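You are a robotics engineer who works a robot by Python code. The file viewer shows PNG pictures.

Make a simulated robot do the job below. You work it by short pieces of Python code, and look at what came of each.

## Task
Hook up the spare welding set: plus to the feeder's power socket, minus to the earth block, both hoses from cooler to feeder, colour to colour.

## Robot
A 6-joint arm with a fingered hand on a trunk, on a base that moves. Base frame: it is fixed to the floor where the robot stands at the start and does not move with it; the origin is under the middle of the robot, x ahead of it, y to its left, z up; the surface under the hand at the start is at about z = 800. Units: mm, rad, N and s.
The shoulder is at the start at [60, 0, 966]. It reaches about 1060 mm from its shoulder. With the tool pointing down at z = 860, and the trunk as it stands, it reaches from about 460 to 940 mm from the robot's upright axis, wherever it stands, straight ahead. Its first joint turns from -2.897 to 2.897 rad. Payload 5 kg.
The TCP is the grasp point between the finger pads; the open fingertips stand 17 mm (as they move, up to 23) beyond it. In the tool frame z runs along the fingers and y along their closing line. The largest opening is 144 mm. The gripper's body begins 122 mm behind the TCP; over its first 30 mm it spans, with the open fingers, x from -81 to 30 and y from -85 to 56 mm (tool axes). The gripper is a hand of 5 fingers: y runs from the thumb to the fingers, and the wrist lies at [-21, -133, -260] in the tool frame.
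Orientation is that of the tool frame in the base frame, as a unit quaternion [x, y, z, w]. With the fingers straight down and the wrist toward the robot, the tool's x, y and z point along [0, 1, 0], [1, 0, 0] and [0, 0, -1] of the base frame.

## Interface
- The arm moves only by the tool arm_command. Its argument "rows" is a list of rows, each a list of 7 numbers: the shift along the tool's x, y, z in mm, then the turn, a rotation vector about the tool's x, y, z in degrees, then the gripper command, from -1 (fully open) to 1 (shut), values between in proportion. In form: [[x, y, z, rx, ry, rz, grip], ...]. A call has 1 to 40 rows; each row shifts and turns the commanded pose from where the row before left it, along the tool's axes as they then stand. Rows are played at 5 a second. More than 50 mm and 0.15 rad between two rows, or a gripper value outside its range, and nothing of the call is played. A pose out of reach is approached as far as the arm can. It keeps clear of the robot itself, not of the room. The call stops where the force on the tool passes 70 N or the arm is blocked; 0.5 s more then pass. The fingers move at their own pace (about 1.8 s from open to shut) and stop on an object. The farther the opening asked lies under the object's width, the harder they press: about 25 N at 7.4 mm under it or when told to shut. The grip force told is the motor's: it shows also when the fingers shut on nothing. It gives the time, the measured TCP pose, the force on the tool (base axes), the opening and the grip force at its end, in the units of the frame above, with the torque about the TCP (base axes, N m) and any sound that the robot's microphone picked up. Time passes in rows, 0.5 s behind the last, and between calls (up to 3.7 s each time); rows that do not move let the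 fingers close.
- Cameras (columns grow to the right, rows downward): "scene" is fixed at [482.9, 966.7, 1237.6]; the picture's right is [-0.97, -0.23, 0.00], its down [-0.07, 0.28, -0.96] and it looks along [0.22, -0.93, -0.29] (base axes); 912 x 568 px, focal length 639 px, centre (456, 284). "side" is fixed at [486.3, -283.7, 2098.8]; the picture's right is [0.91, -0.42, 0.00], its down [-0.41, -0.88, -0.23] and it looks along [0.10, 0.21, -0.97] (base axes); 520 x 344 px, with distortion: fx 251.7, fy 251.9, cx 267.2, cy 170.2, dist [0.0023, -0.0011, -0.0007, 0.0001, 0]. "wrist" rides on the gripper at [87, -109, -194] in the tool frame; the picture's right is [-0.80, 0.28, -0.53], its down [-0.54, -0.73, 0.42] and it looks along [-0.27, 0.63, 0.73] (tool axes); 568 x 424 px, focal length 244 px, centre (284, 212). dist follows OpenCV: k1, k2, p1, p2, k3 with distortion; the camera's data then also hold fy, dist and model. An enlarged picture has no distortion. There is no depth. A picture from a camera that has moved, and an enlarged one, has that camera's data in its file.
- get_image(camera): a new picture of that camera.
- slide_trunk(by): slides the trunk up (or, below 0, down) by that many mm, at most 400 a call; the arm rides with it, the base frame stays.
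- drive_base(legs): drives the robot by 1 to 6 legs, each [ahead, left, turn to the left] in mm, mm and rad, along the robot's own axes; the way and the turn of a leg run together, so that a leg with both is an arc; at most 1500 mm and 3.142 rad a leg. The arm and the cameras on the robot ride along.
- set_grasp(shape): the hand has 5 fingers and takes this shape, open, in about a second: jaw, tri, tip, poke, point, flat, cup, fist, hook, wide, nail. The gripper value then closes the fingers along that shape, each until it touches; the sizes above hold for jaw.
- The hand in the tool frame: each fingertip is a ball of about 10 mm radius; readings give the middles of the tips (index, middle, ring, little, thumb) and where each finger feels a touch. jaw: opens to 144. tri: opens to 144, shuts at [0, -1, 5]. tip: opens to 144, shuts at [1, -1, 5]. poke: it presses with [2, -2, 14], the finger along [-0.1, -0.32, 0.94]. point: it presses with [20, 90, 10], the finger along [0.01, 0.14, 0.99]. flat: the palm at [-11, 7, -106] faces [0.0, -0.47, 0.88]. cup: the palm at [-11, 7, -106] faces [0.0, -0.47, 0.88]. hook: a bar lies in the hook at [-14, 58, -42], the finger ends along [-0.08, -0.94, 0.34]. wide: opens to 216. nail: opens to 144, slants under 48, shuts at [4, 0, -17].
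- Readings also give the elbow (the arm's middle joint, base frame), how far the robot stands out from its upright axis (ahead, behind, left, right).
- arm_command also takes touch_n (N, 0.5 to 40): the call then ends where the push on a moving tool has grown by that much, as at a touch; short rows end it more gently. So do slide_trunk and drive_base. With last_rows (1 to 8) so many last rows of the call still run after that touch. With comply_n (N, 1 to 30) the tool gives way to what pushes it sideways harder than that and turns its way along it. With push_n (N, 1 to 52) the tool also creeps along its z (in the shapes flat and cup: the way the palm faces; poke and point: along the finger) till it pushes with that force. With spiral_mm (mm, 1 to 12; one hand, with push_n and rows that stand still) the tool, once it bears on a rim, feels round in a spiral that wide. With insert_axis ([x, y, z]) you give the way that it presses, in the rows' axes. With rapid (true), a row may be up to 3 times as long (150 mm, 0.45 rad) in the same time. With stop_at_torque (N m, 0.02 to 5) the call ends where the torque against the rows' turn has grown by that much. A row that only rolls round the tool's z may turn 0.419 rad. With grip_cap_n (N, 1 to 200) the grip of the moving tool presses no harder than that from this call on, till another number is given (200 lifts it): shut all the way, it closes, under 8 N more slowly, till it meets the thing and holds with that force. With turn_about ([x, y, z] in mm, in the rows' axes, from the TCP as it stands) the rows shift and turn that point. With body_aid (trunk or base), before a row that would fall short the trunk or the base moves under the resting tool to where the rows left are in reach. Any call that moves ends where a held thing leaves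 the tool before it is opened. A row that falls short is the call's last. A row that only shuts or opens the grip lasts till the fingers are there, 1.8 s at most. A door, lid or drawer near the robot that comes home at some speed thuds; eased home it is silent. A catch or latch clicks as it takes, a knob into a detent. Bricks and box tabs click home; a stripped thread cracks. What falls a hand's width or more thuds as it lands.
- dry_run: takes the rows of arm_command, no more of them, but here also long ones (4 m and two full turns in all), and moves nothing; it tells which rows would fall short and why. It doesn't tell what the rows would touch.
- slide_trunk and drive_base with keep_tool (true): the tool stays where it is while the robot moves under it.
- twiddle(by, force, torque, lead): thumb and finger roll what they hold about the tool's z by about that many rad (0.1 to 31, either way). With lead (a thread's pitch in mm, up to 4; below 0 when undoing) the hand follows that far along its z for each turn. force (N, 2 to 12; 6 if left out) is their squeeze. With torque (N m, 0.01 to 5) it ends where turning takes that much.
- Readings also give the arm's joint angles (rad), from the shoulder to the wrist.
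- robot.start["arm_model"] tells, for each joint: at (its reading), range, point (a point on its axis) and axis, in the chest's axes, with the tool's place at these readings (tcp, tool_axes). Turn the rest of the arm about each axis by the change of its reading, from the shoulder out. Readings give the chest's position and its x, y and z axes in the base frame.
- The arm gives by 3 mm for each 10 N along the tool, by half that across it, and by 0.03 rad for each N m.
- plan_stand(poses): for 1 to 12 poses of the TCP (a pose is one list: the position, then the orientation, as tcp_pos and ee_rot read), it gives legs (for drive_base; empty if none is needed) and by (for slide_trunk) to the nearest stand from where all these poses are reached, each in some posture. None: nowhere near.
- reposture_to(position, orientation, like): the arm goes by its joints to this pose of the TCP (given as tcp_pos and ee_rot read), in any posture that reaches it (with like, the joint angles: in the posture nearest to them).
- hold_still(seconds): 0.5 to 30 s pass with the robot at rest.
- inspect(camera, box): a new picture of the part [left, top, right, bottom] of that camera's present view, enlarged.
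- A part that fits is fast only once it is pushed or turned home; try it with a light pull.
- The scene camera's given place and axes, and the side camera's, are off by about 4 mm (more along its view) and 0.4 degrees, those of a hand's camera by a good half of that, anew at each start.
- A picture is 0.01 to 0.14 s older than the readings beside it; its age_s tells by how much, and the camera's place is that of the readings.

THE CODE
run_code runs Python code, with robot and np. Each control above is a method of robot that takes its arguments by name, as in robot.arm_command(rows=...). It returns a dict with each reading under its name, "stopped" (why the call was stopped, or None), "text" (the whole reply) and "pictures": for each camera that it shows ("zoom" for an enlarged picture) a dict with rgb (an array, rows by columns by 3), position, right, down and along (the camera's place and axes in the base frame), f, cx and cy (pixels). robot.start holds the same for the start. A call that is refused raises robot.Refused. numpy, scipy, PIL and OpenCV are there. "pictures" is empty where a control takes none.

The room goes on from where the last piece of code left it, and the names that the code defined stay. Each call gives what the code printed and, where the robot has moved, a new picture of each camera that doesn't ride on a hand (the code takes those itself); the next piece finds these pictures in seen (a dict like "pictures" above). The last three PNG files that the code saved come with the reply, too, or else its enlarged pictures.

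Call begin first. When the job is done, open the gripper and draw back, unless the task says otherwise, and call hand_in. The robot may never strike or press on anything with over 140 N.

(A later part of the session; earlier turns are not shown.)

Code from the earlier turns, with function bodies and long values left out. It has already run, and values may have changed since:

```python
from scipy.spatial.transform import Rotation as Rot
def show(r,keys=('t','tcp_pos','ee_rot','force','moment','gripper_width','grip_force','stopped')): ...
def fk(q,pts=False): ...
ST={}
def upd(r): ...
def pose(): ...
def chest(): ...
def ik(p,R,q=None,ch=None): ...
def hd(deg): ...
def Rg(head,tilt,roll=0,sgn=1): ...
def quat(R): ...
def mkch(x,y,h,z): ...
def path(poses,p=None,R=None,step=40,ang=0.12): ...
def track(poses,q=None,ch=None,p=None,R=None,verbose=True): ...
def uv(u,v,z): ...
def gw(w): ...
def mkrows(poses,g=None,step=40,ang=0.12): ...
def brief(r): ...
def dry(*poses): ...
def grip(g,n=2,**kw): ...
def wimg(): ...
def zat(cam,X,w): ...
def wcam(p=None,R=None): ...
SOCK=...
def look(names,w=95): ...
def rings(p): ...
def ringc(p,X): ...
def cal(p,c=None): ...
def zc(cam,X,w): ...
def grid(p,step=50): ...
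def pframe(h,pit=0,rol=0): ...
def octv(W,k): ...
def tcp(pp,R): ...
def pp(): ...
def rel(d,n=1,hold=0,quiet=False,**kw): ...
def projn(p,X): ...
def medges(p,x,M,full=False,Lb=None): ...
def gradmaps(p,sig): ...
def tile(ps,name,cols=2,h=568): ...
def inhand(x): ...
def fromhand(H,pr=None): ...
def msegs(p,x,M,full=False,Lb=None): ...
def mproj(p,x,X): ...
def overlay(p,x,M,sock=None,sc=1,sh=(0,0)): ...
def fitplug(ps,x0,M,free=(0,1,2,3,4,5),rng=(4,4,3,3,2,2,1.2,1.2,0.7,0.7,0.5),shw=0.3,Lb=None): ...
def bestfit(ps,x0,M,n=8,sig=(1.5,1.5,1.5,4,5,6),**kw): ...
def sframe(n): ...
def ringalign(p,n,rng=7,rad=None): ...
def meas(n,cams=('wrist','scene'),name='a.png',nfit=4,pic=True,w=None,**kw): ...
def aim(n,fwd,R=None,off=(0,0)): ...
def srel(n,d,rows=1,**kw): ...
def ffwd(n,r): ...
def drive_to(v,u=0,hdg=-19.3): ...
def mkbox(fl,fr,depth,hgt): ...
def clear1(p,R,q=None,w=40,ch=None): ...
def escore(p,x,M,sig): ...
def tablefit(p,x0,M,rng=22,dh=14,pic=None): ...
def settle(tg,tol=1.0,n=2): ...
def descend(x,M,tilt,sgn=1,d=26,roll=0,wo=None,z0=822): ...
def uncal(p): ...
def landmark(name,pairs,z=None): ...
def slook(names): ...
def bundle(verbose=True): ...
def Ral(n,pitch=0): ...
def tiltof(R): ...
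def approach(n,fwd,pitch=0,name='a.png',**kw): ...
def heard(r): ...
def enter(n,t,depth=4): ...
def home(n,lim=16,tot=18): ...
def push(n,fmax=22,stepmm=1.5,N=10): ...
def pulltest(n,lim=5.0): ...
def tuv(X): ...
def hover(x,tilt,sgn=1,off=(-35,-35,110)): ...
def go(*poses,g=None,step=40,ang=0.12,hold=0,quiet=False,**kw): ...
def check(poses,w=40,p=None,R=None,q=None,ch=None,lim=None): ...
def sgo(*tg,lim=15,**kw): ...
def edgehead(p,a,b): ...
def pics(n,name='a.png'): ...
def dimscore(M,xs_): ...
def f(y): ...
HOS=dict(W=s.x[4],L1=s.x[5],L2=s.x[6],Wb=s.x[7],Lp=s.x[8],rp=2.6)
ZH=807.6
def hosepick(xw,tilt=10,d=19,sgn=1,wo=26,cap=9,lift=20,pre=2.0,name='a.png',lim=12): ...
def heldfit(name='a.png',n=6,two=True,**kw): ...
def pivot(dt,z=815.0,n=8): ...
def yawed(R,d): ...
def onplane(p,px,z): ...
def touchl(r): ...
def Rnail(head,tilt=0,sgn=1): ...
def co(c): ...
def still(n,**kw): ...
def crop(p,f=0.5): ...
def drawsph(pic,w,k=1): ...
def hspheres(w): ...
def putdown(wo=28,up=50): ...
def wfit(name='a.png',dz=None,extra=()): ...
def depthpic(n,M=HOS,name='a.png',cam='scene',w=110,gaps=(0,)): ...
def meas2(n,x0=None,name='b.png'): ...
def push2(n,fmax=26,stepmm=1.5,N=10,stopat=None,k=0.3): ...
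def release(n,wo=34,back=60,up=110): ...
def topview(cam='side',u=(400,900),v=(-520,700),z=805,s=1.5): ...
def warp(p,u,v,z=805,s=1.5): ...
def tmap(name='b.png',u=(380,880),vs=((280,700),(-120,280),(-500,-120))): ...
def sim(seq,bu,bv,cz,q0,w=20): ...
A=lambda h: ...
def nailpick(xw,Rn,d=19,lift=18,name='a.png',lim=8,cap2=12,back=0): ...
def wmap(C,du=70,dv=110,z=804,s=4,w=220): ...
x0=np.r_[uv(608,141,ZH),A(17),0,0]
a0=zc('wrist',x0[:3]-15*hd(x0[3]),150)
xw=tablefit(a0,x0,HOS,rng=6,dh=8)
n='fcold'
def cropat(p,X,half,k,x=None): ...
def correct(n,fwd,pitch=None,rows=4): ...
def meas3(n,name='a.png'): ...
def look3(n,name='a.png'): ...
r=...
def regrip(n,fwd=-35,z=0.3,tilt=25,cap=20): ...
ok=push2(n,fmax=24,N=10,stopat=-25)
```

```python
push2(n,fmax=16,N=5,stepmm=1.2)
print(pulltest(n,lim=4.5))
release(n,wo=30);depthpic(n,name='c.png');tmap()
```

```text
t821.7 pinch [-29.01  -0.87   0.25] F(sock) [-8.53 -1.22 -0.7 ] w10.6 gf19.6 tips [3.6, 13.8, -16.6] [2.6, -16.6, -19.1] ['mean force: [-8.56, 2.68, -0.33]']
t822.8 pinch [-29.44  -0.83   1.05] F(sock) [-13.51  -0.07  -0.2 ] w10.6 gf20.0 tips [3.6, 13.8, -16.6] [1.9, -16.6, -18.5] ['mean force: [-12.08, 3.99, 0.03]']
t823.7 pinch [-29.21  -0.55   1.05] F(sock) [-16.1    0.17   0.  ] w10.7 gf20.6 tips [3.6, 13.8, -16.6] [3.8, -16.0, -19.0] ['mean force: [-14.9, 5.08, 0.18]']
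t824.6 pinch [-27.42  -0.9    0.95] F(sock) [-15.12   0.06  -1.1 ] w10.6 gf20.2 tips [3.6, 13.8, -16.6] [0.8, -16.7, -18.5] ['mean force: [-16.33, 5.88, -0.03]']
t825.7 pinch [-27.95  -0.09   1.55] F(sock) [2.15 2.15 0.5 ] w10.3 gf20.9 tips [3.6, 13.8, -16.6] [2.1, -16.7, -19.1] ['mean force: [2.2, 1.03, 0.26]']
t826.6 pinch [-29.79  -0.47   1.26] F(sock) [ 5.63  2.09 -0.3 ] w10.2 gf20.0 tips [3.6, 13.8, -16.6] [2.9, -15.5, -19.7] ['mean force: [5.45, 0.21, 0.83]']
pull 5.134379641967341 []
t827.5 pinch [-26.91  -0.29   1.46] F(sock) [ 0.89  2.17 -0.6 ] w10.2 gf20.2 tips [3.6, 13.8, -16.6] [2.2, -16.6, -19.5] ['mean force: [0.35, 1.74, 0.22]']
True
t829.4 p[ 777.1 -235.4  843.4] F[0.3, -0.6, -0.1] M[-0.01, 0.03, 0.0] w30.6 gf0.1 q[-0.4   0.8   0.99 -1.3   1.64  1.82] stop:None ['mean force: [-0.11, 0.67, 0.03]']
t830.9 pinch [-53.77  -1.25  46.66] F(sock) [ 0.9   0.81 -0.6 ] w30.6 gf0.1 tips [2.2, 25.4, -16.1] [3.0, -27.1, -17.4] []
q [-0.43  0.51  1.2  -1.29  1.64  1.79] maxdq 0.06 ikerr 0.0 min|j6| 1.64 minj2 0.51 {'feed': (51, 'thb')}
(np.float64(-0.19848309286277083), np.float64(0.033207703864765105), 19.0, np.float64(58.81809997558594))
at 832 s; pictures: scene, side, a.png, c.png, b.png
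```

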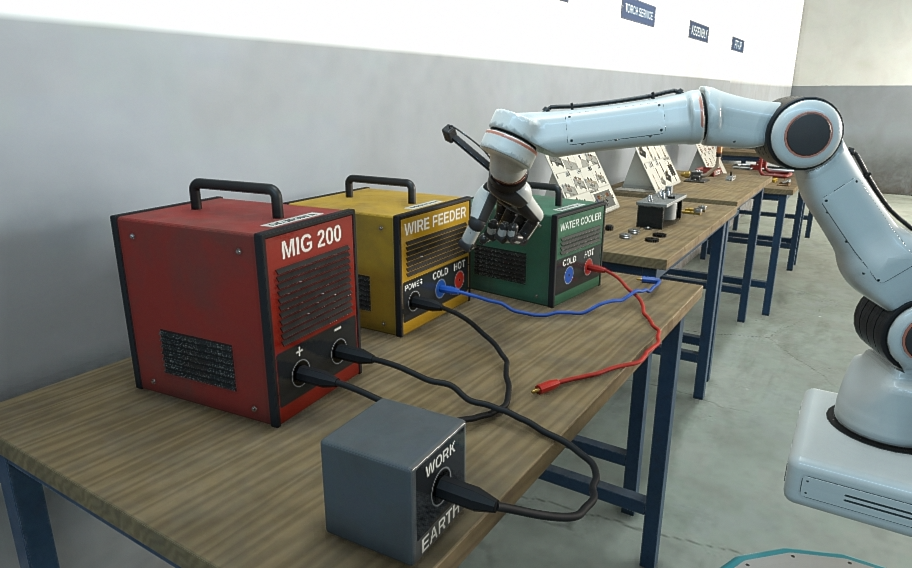

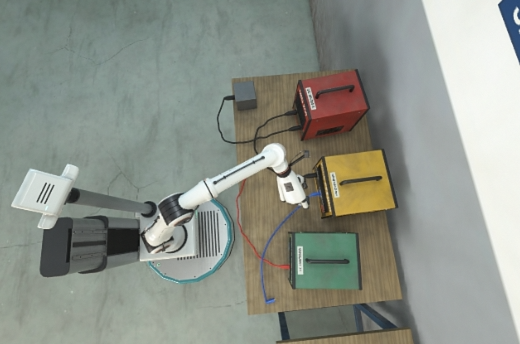

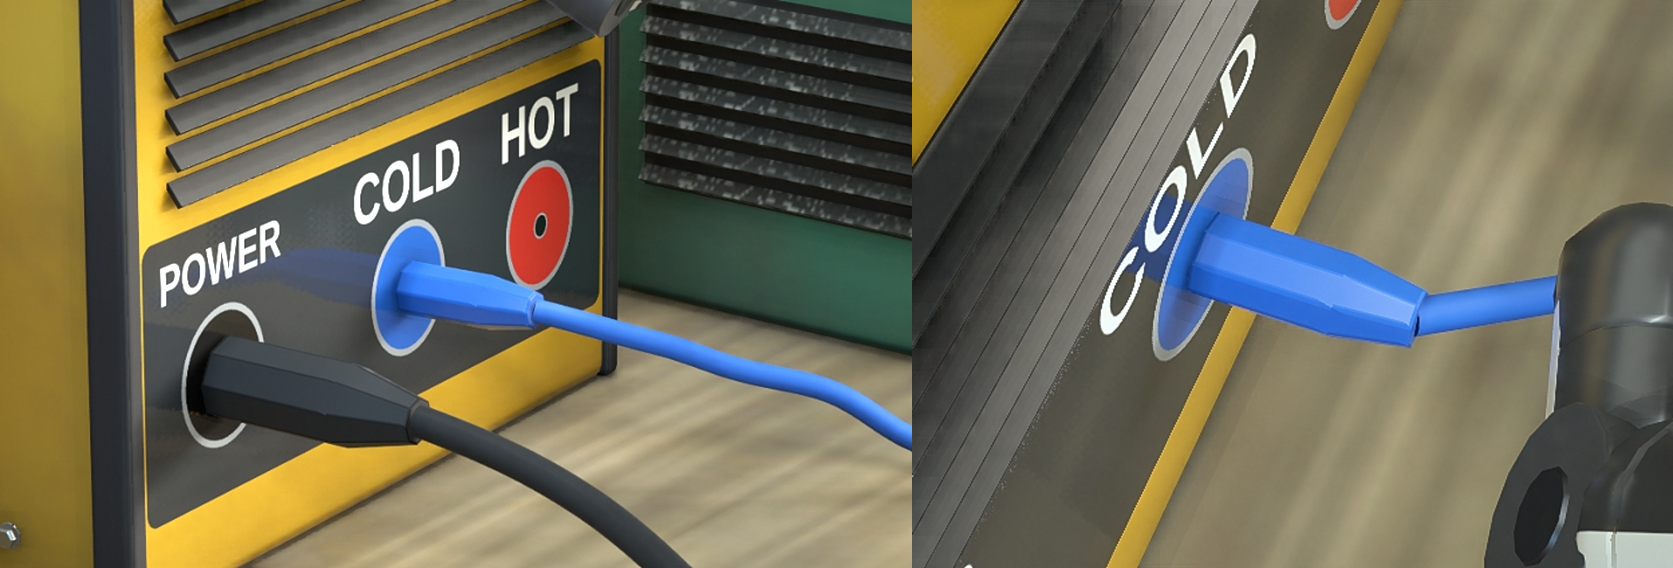

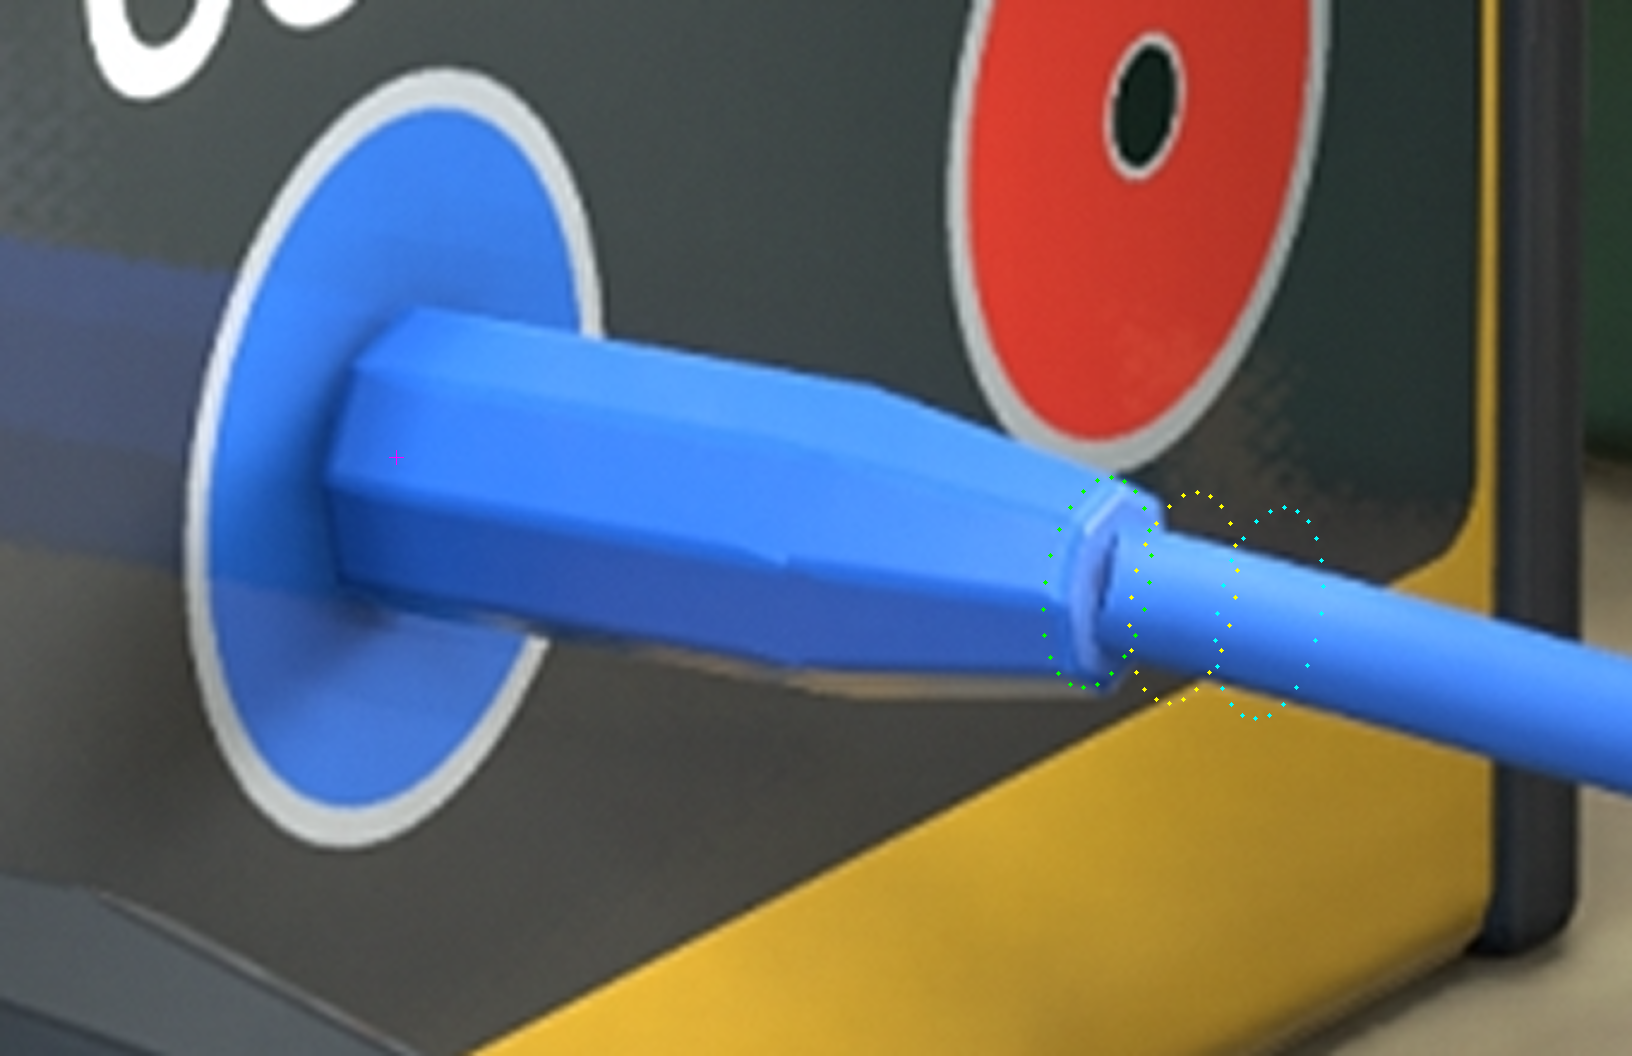

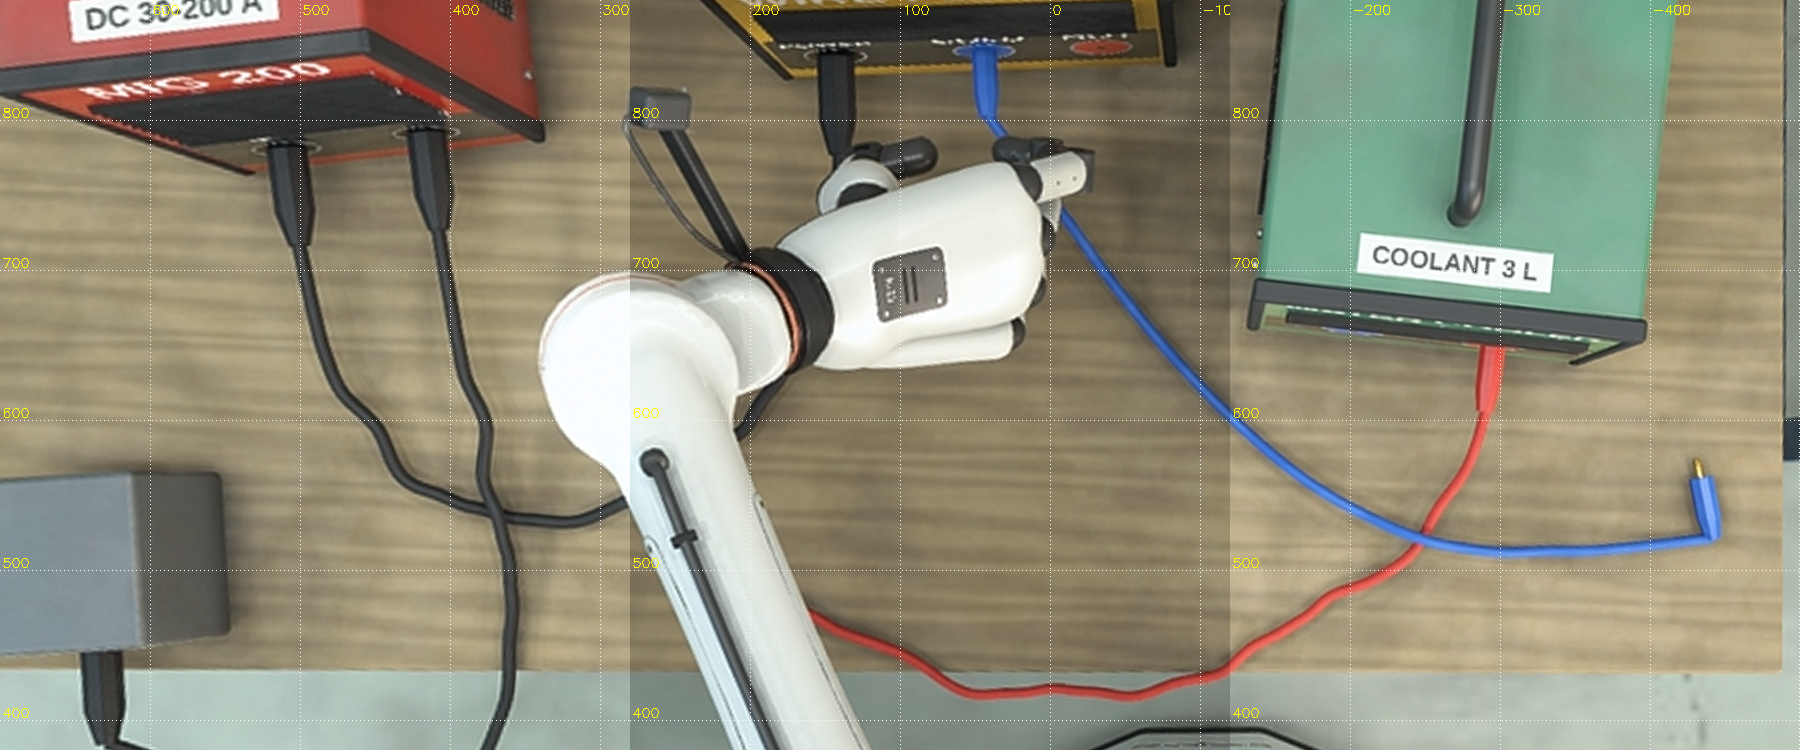

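```python
Rb=Rnail(A(5),15,1)
grip(gw(25),2)
seq=[tcp(uv(600,-150,1010),Rb),tcp(uv(540,-420,960),Rb),tcp(uv(540,-436,850),Rb)]
check(seq+[tcp(uv(543,-436,811),Rb),tcp(uv(543,-436,900),Rb),tcp(uv(570,-200,900),Rb),tcp(SOCK['ccold']-24*hd(-25.6)+[0,0,5],Rnail(-25.6,14,1))],25)
sgo(*seq,hold=2,quiet=True)
x0=np.r_[uv(562,-433,ZH),A(10),0,0]
a0=zc('wrist',x0[:3]-15*hd(x0[3]),130);xw=tablefit(a0,x0,HOS,rng=7.5,dh=8);print(tuv(xw[:3]),xw[3]+19.3)
tile([overlay(a0,xw,HOS),zc('scene',pp(),200)],'a.png',h=560)
```

```text
t832.8 p[ 723.6 -216.3  952.3] F[0.5, -0.1, 0.3] M[0.01, 0.01, 0.0] w25.0 gf0.1 q[-0.43  0.51  1.19 -1.3   1.65  1.78] stop:None ['mean force: [0.44, -0.23, -0.08]']
q [-0.1   0.27  1.74 -1.19  1.42  1.79] maxdq 0.12 ikerr 0.0 min|j6| 0.65 minj2 -0.07 {'cool': (2, 'idx'), 'table': (19, 'dip')}
q [ 0.49  0.08  2.01 -1.01  0.72  1.5 ] maxdq 0.09 ikerr 0.0 min|j6| 0.72 minj2 -0.07 {'cool': (2, 'idx'), 'table': (58, 'dip')}
Traceback (most recent call last):
  File "code152", line 5, in <module>
    sgo(*seq,hold=2,quiet=True)
    ~~~^^^^^^^^^^^^^^^^^^^^^^^^
  File "code48", line 10, in sgo
    check(tg,max(ST['gripper_width'],22),lim=lim);return go(*tg,**kw)
    ~~~~~^^^^^^^^^^^^^^^^^^^^^^^^^^^^^^^^^^^^^^^^
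  File "code48", line 7, in check
    if lim is not None and (me>1 or min(v[0] for v in best.values())<lim): raise RuntimeError('not clear')
                                                                           ^^^^^^^^^^^^^^^^^^^^^^^^^^^^^^^
RuntimeError: not clear
at 833 s; pictures: scene, side
```

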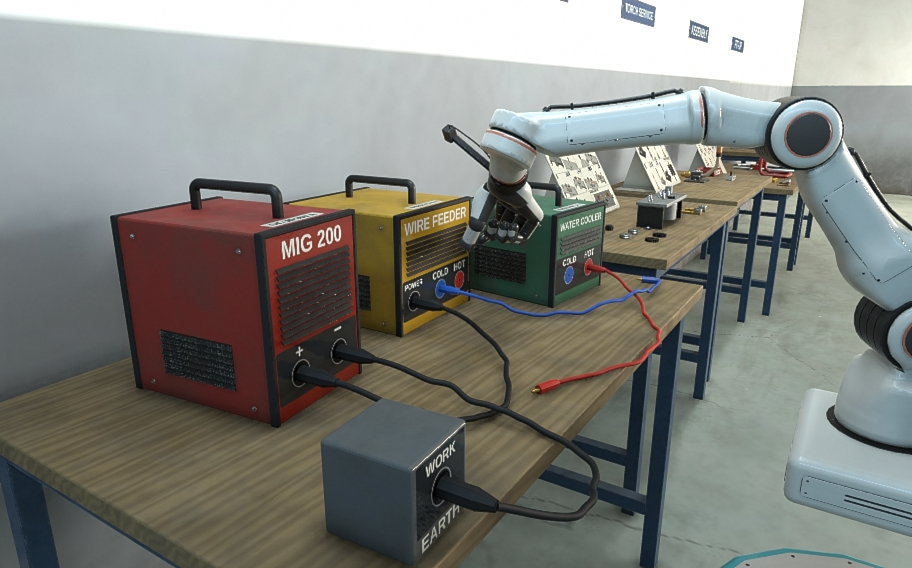

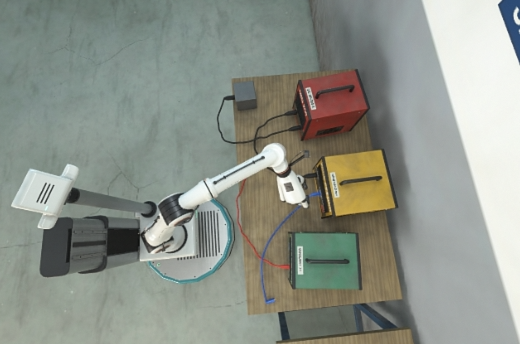

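```python
seq=[tcp(uv(580,-10,990),Rb)]+[tcp(uv(560,-200,990),Rb)]+seq[1:]
sgo(*seq,hold=2,quiet=True)
x0=np.r_[uv(562,-433,ZH),A(10),0,0]
a0=zc('wrist',x0[:3]-15*hd(x0[3]),130);xw=tablefit(a0,x0,HOS,rng=7.5,dh=8);print(tuv(xw[:3]),xw[3]+19.3)
tile([overlay(a0,xw,HOS),zc('scene',pp(),200)],'a.png',h=560)
```

```text
q [ 0.49  0.08  2.01 -1.01  0.72  1.5 ] maxdq 0.09 ikerr 0.0 min|j6| 0.72 minj2 -0.11 {'table': (58, 'dip')}
table fit [ 386.9  -593.37  807.6    -7.69    0.      1.4 ] score 93
[ 561.27 -432.15  807.6 ] 11.60945692199458
at 838 s; pictures: scene, side, a.png
```

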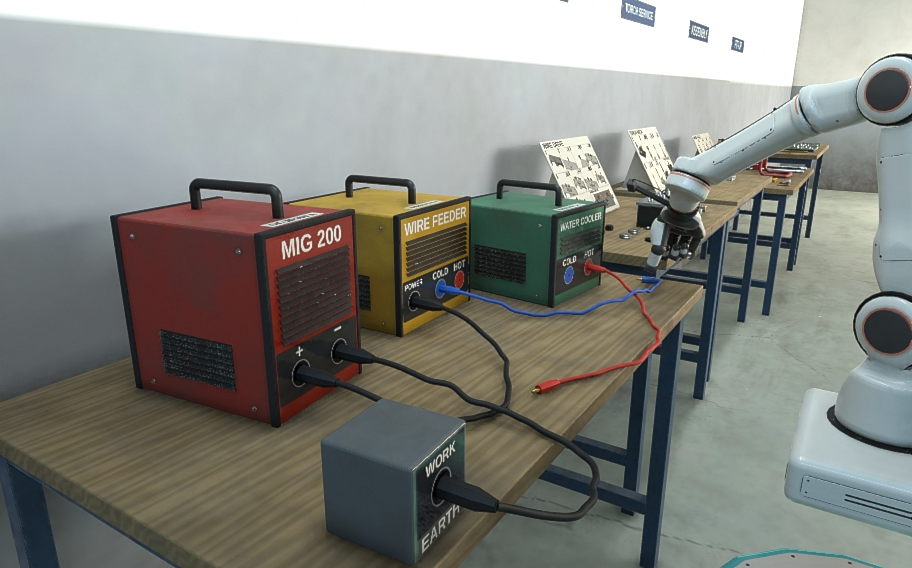

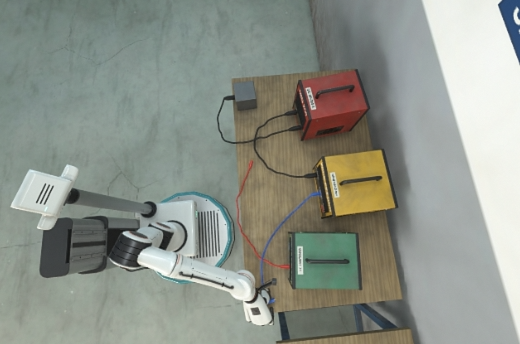

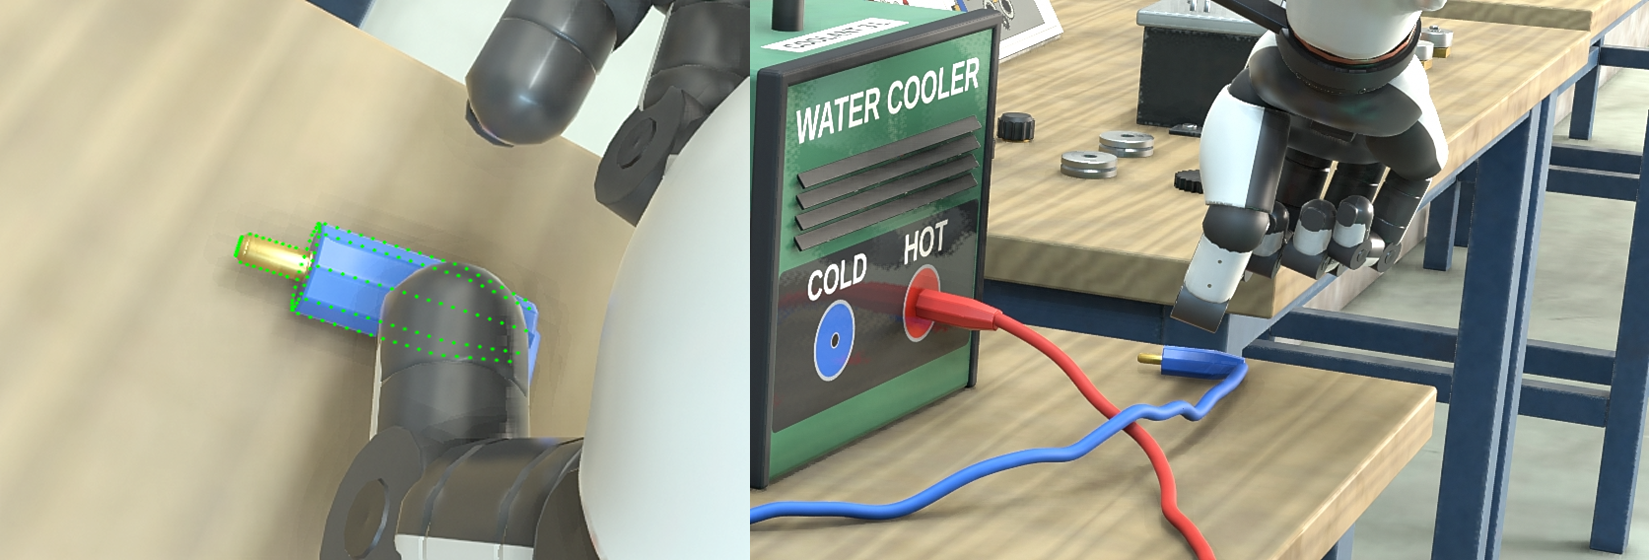

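```python
nailpick(xw,Rnail(A(6),15,1),d=18.5,cap2=12)
```

```text
q [ 0.48  0.14  2.05 -1.1   0.63  1.64] maxdq 0.09 ikerr 0.0 min|j6| 0.63 minj2 0.12 {'cool': (50, 'cam'), 'table': (19, 'dip')}
table fit [ 387.32 -595.39  807.6    -7.81    0.      1.3 ] score 96
corr [  0.26  -1.95 -15.39]
t842.0 p[ 370.2 -594.2  794. ] F[0.8, 0.8, 3.9] M[0.08, 0.02, -0.02] w26.0 gf0.0 q[ 0.49  0.14  2.05 -1.1   0.62  1.65] stop:None ['mean force: [-0.1, -0.01, 1.21]', 'touch: [-, -, -, -, [-3.0, -27.4, -7.8]]']
   [ 369.59 -592.56  810.8 ] [3.6, 23.2, -16.6] [3.1, -23.6, -17.8] ['touch: [-, -, -, -, [-3.0, -27.4, -7.8]]']
t844.6 p[ 369.9 -594.   793.6] F[0.5, -0.1, 2.9] M[0.05, -0.02, -0.03] w10.3 gf4.7 q[ 0.49  0.14  2.05 -1.1   0.62  1.65] stop:None ['mean force: [0.32, 0.82, 2.57]', 'touch: [[4.2, 5.7, -16.1], -, -, -, [0.7, -12.4, -14.0]]']
   [ 369.33 -592.33  810.39] [4.1, 13.1, -15.7] [3.8, -18.1, -20.0] ['touch: [[4.2, 5.7, -16.1], -, -, -, [0.7, -12.4, -14.0]]']
t845.5 p[ 369.4 -595.   809.8] F[0.2, -1.2, -1.4] M[0.03, 0.01, -0.03] w10.1 gf3.0 q[ 0.49  0.12  2.03 -1.06  0.65  1.58] stop:None ['mean force: [-0.09, -0.08, 0.0]', 'touch: [[3.7, 5.8, -16.0], -, -, -, [3.7, -9.2, -15.6]]']
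['touch: [[3.7, 5.8, -16.0], -, -, -, [3.7, -9.2, -15.6]]']
t846.8 p[ 369.4 -595.1  809.9] F[0.4, -0.3, -0.1] M[0.0, -0.02, -0.02] w9.7 gf5.2 q[ 0.49  0.12  2.03 -1.06  0.65  1.58] stop:None ['mean force: [-0.23, -0.04, -0.41]', 'touch: [[4.3, 6.3, -15.9], -, -, -, [3.4, -8.8, -15.2]]']
   [ 368.83 -593.43  826.69] [5.2, 11.8, -16.0] [3.0, -18.1, -17.8] ['touch: [[4.3, 6.3, -15.9], -, -, -, [3.4, -8.8, -15.2]]']
held [ 388.67 -593.35  823.69   -5.62    2.52   40.43] 90.14603620001455 [19.74  2.03 -3.  ]
at 847 s; pictures: scene, side, a.png
```

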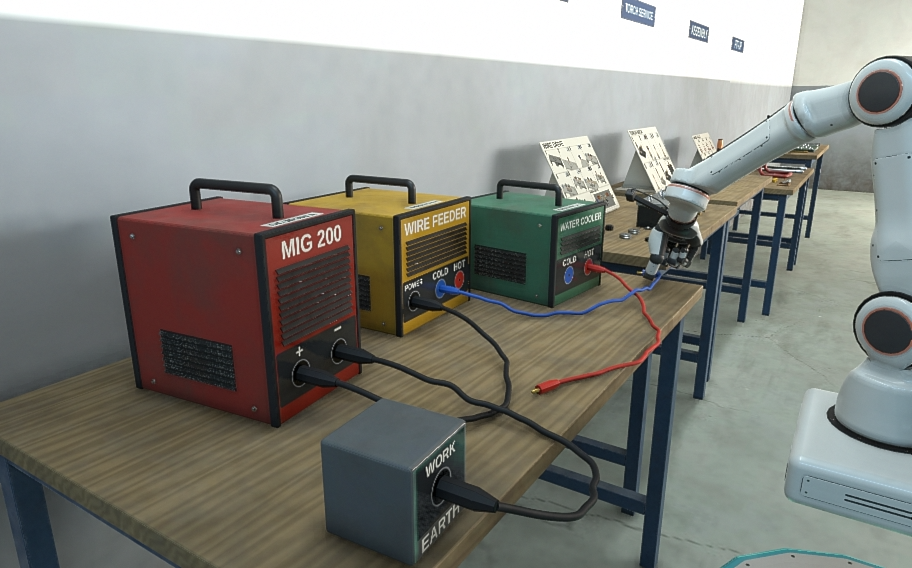

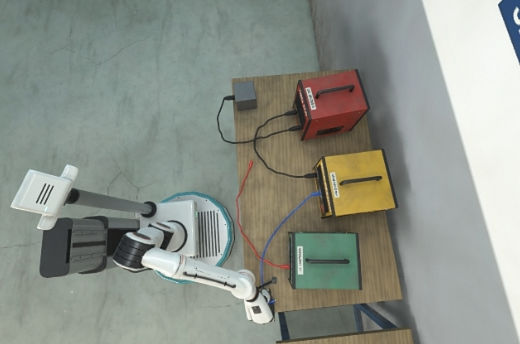

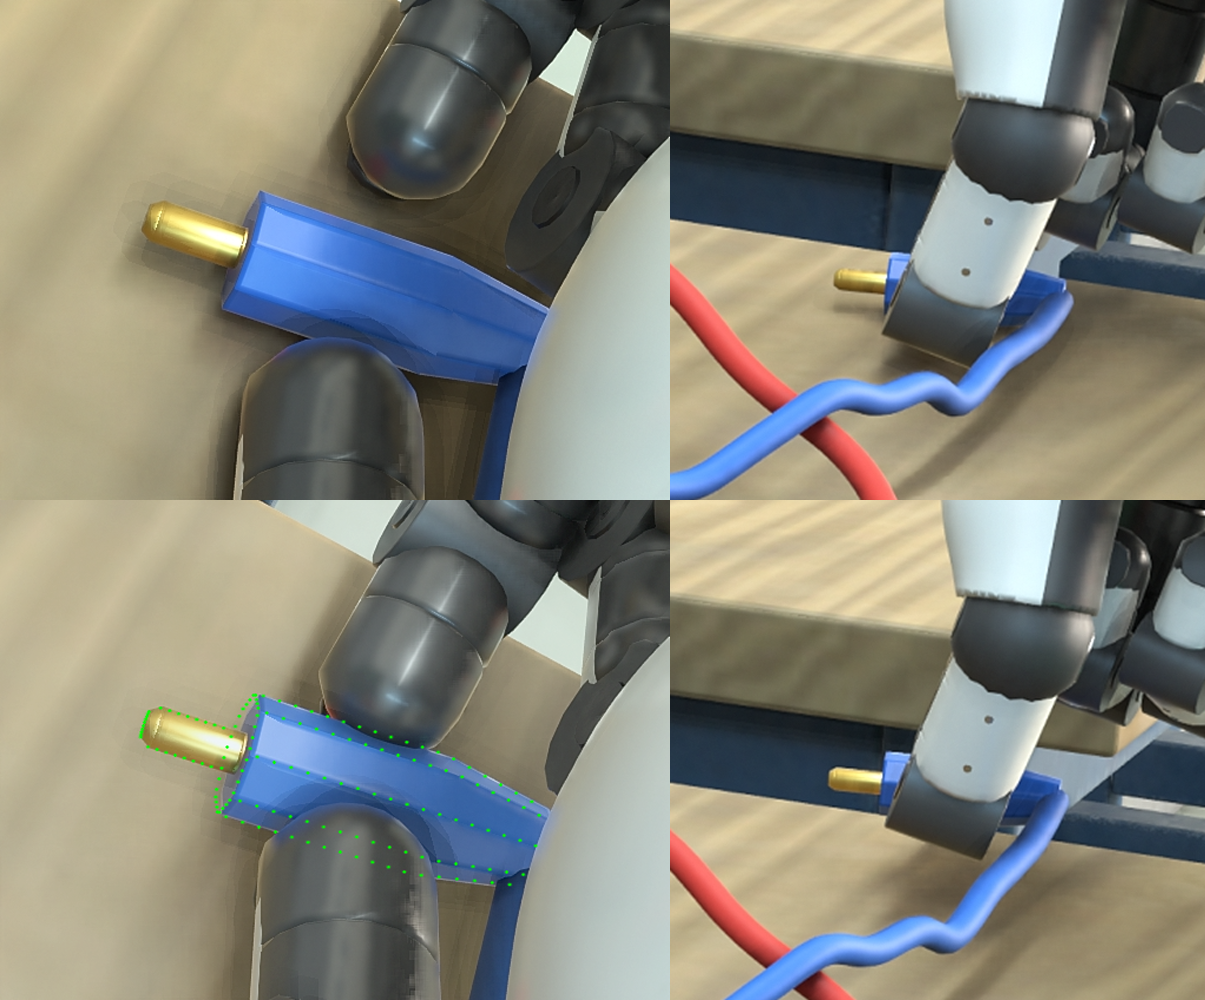

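```python
n='ccold';Rc=pose()[1]
r=sgo(tcp(uv(543,-420,875),Rc),tcp(uv(548,-330,888),yawed(Rc,-6)),tcp(uv(560,-215,885),yawed(Rc,-16)),step=5,ang=0.035,hold=2,lim=10,touch_n=4)
x=wfit(extra=[zc('scene',uv(560,-100,830),420)]);tmap()
```

```text
q [-0.08  0.07  1.93 -1.2   1.44  1.83] maxdq 0.10 ikerr 0.0 min|j6| 0.71 minj2 -0.01 {'table': (59, 'dip')}
t859.2 p[ 458.  -386.8  869.3] F[0.1, -0.3, 0.1] M[0.02, 0.02, 0.0] w9.3 gf5.2 q[-0.08  0.07  1.94 -1.2   1.44  1.82] stop:None ['mean force: [0.1, 0.32, -0.72]', 'touch: [[3.7, 6.3, -15.4], -, -, -, [2.3, -8.7, -15.4]]']
held [ 476.02 -392.82  882.98  -25.99   -1.07   38.99] score 83 [19.66  0.94 -2.75] tilt 14.9 w 9.3 gf 5.2
at 859 s; pictures: scene, side, a.png, b.png
```

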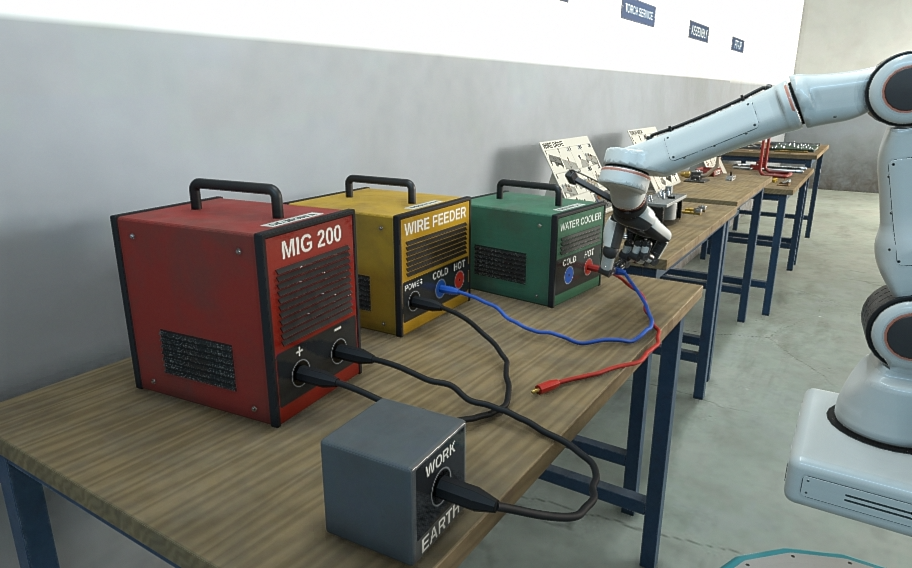

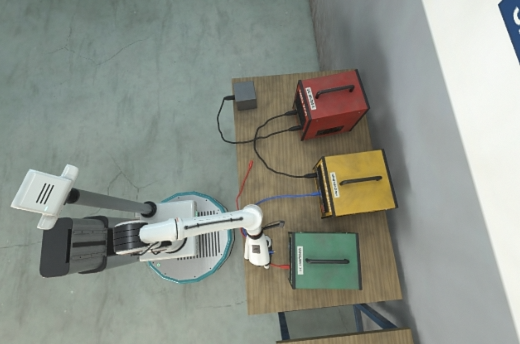

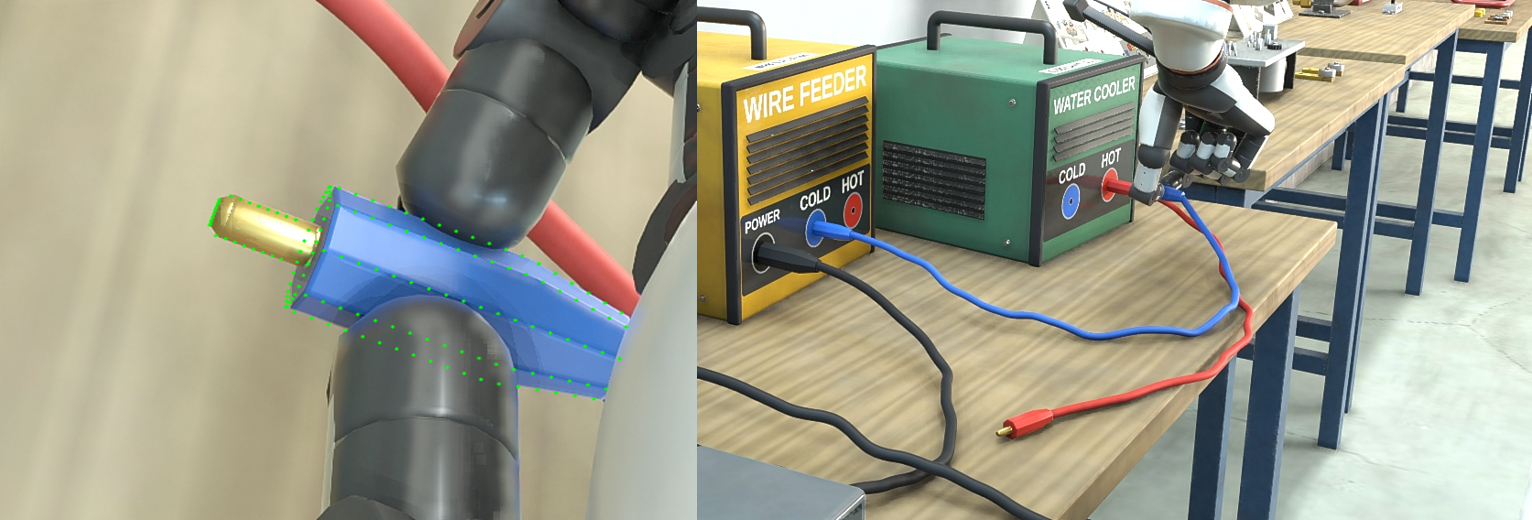

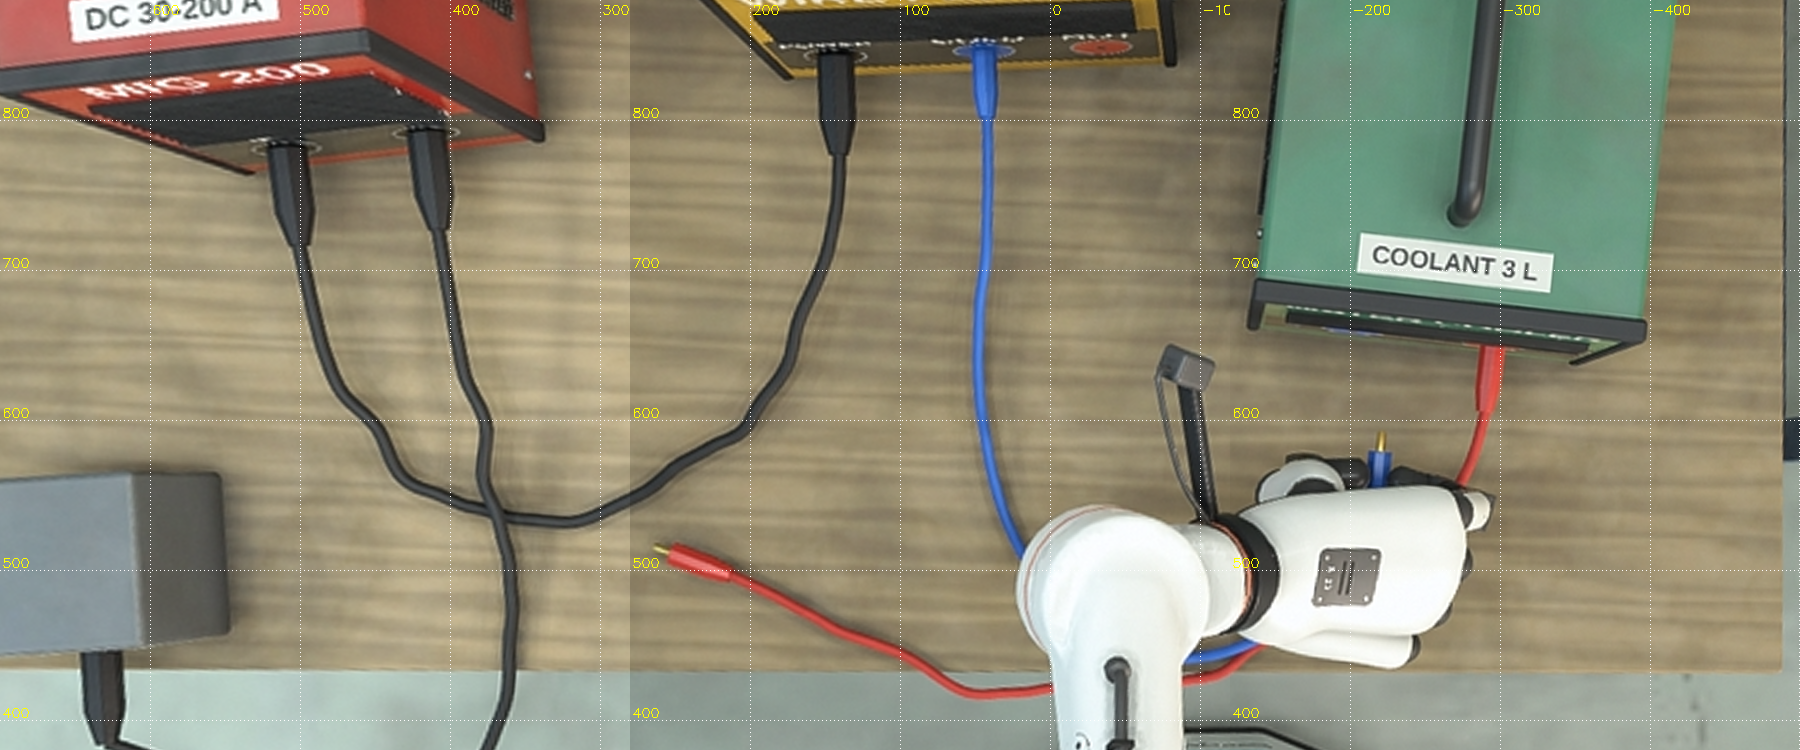

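```python
tg=aim(n,-35,Ral(n,0))
check([tg,aim(n,8,tg[1])],15)
r=sgo(tg,step=4,ang=0.03,hold=2,lim=5)
x,t=meas3(n);print(tiltof(pose()[1]))
```

```text
q [-0.1   0.28  1.74 -1.21  1.43  1.86] maxdq 0.07 ikerr 0.0 min|j6| 1.42 minj2 0.12 {'cool': (6, 'thb')}
q [-0.12  0.17  1.88 -1.21  1.42  1.9 ] maxdq 0.05 ikerr 0.0 min|j6| 1.42 minj2 0.12 {'cool': (49, 'thb')}
t862.1 p[ 491.7 -377.5  842.9] F[-0.4, -0.1, -0.3] M[-0.01, 0.01, 0.04] w9.3 gf5.7 q[-0.12  0.17  1.89 -1.2   1.41  1.91] stop:None ['mean force: [0.0, 0.17, -0.17]', 'touch: [[4.9, 6.5, -14.5], -, -, -, [3.1, -9.3, -14.9]]']
tip(fwd,left,up) [-36.26   0.51  -2.18] dyaw 1.6 pitch 3.9 roll 40.5 | pinch [-67.29  -2.02   1.05] | sh [ 0.03 -0.09 -0.03  0.16] score 222 rings [array([-0. , -2. , 19. , 31.4]), array([-0.2,  0.2, 19. , 64.6])]
15.904235581100556
at 862 s; pictures: scene, side, a.png
```

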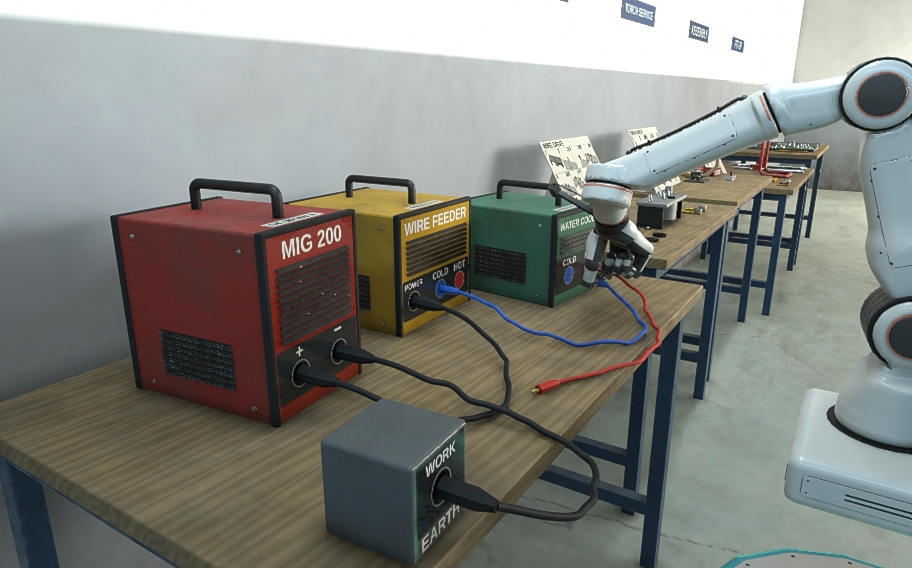

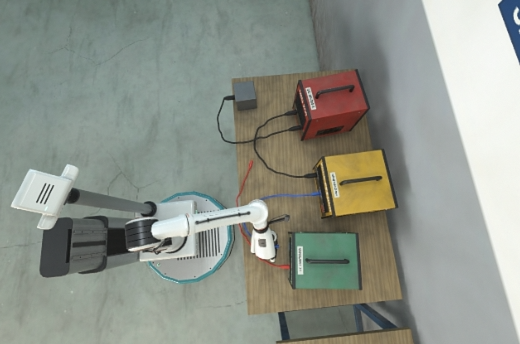

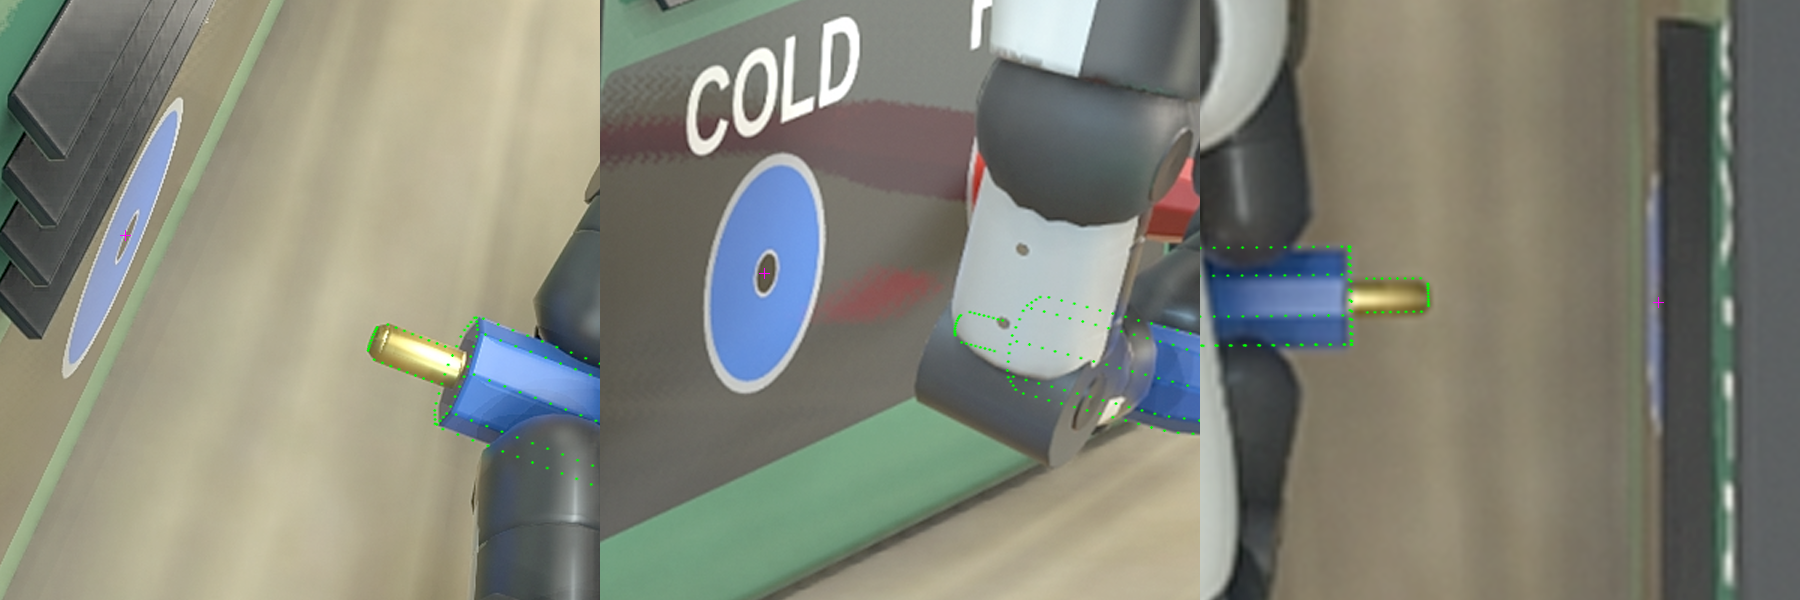

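```python
correct(n,-24);x,t=meas3(n);print(tiltof(pose()[1]))
```

```text
t863.4 p[ 501.9 -383.3  846.1] F[-0.7, -0.4, 0.1] M[-0.03, -0.01, 0.01] w9.3 gf5.9 q[-0.12  0.21  1.83 -1.22  1.45  1.9 ] stop:None ['mean force: [-0.26, -0.18, 0.4]', 'touch: [[3.8, 6.2, -15.0], -, -, -, [2.4, -8.5, -13.7]]']
tip(fwd,left,up) [-24.2   -1.24   0.38] dyaw -0.1 pitch 3.5 roll 39.8 | pinch [-55.55  -2.7    4.24] | sh [-0.05  0.06  0.06 -0.03] score 201 rings [array([-0.1, -0.5, 19. ,  6.2]), array([-0.2,  0.1, 19. , 62.2])]
15.978401362339689
at 863 s; pictures: scene, side, a.png
```

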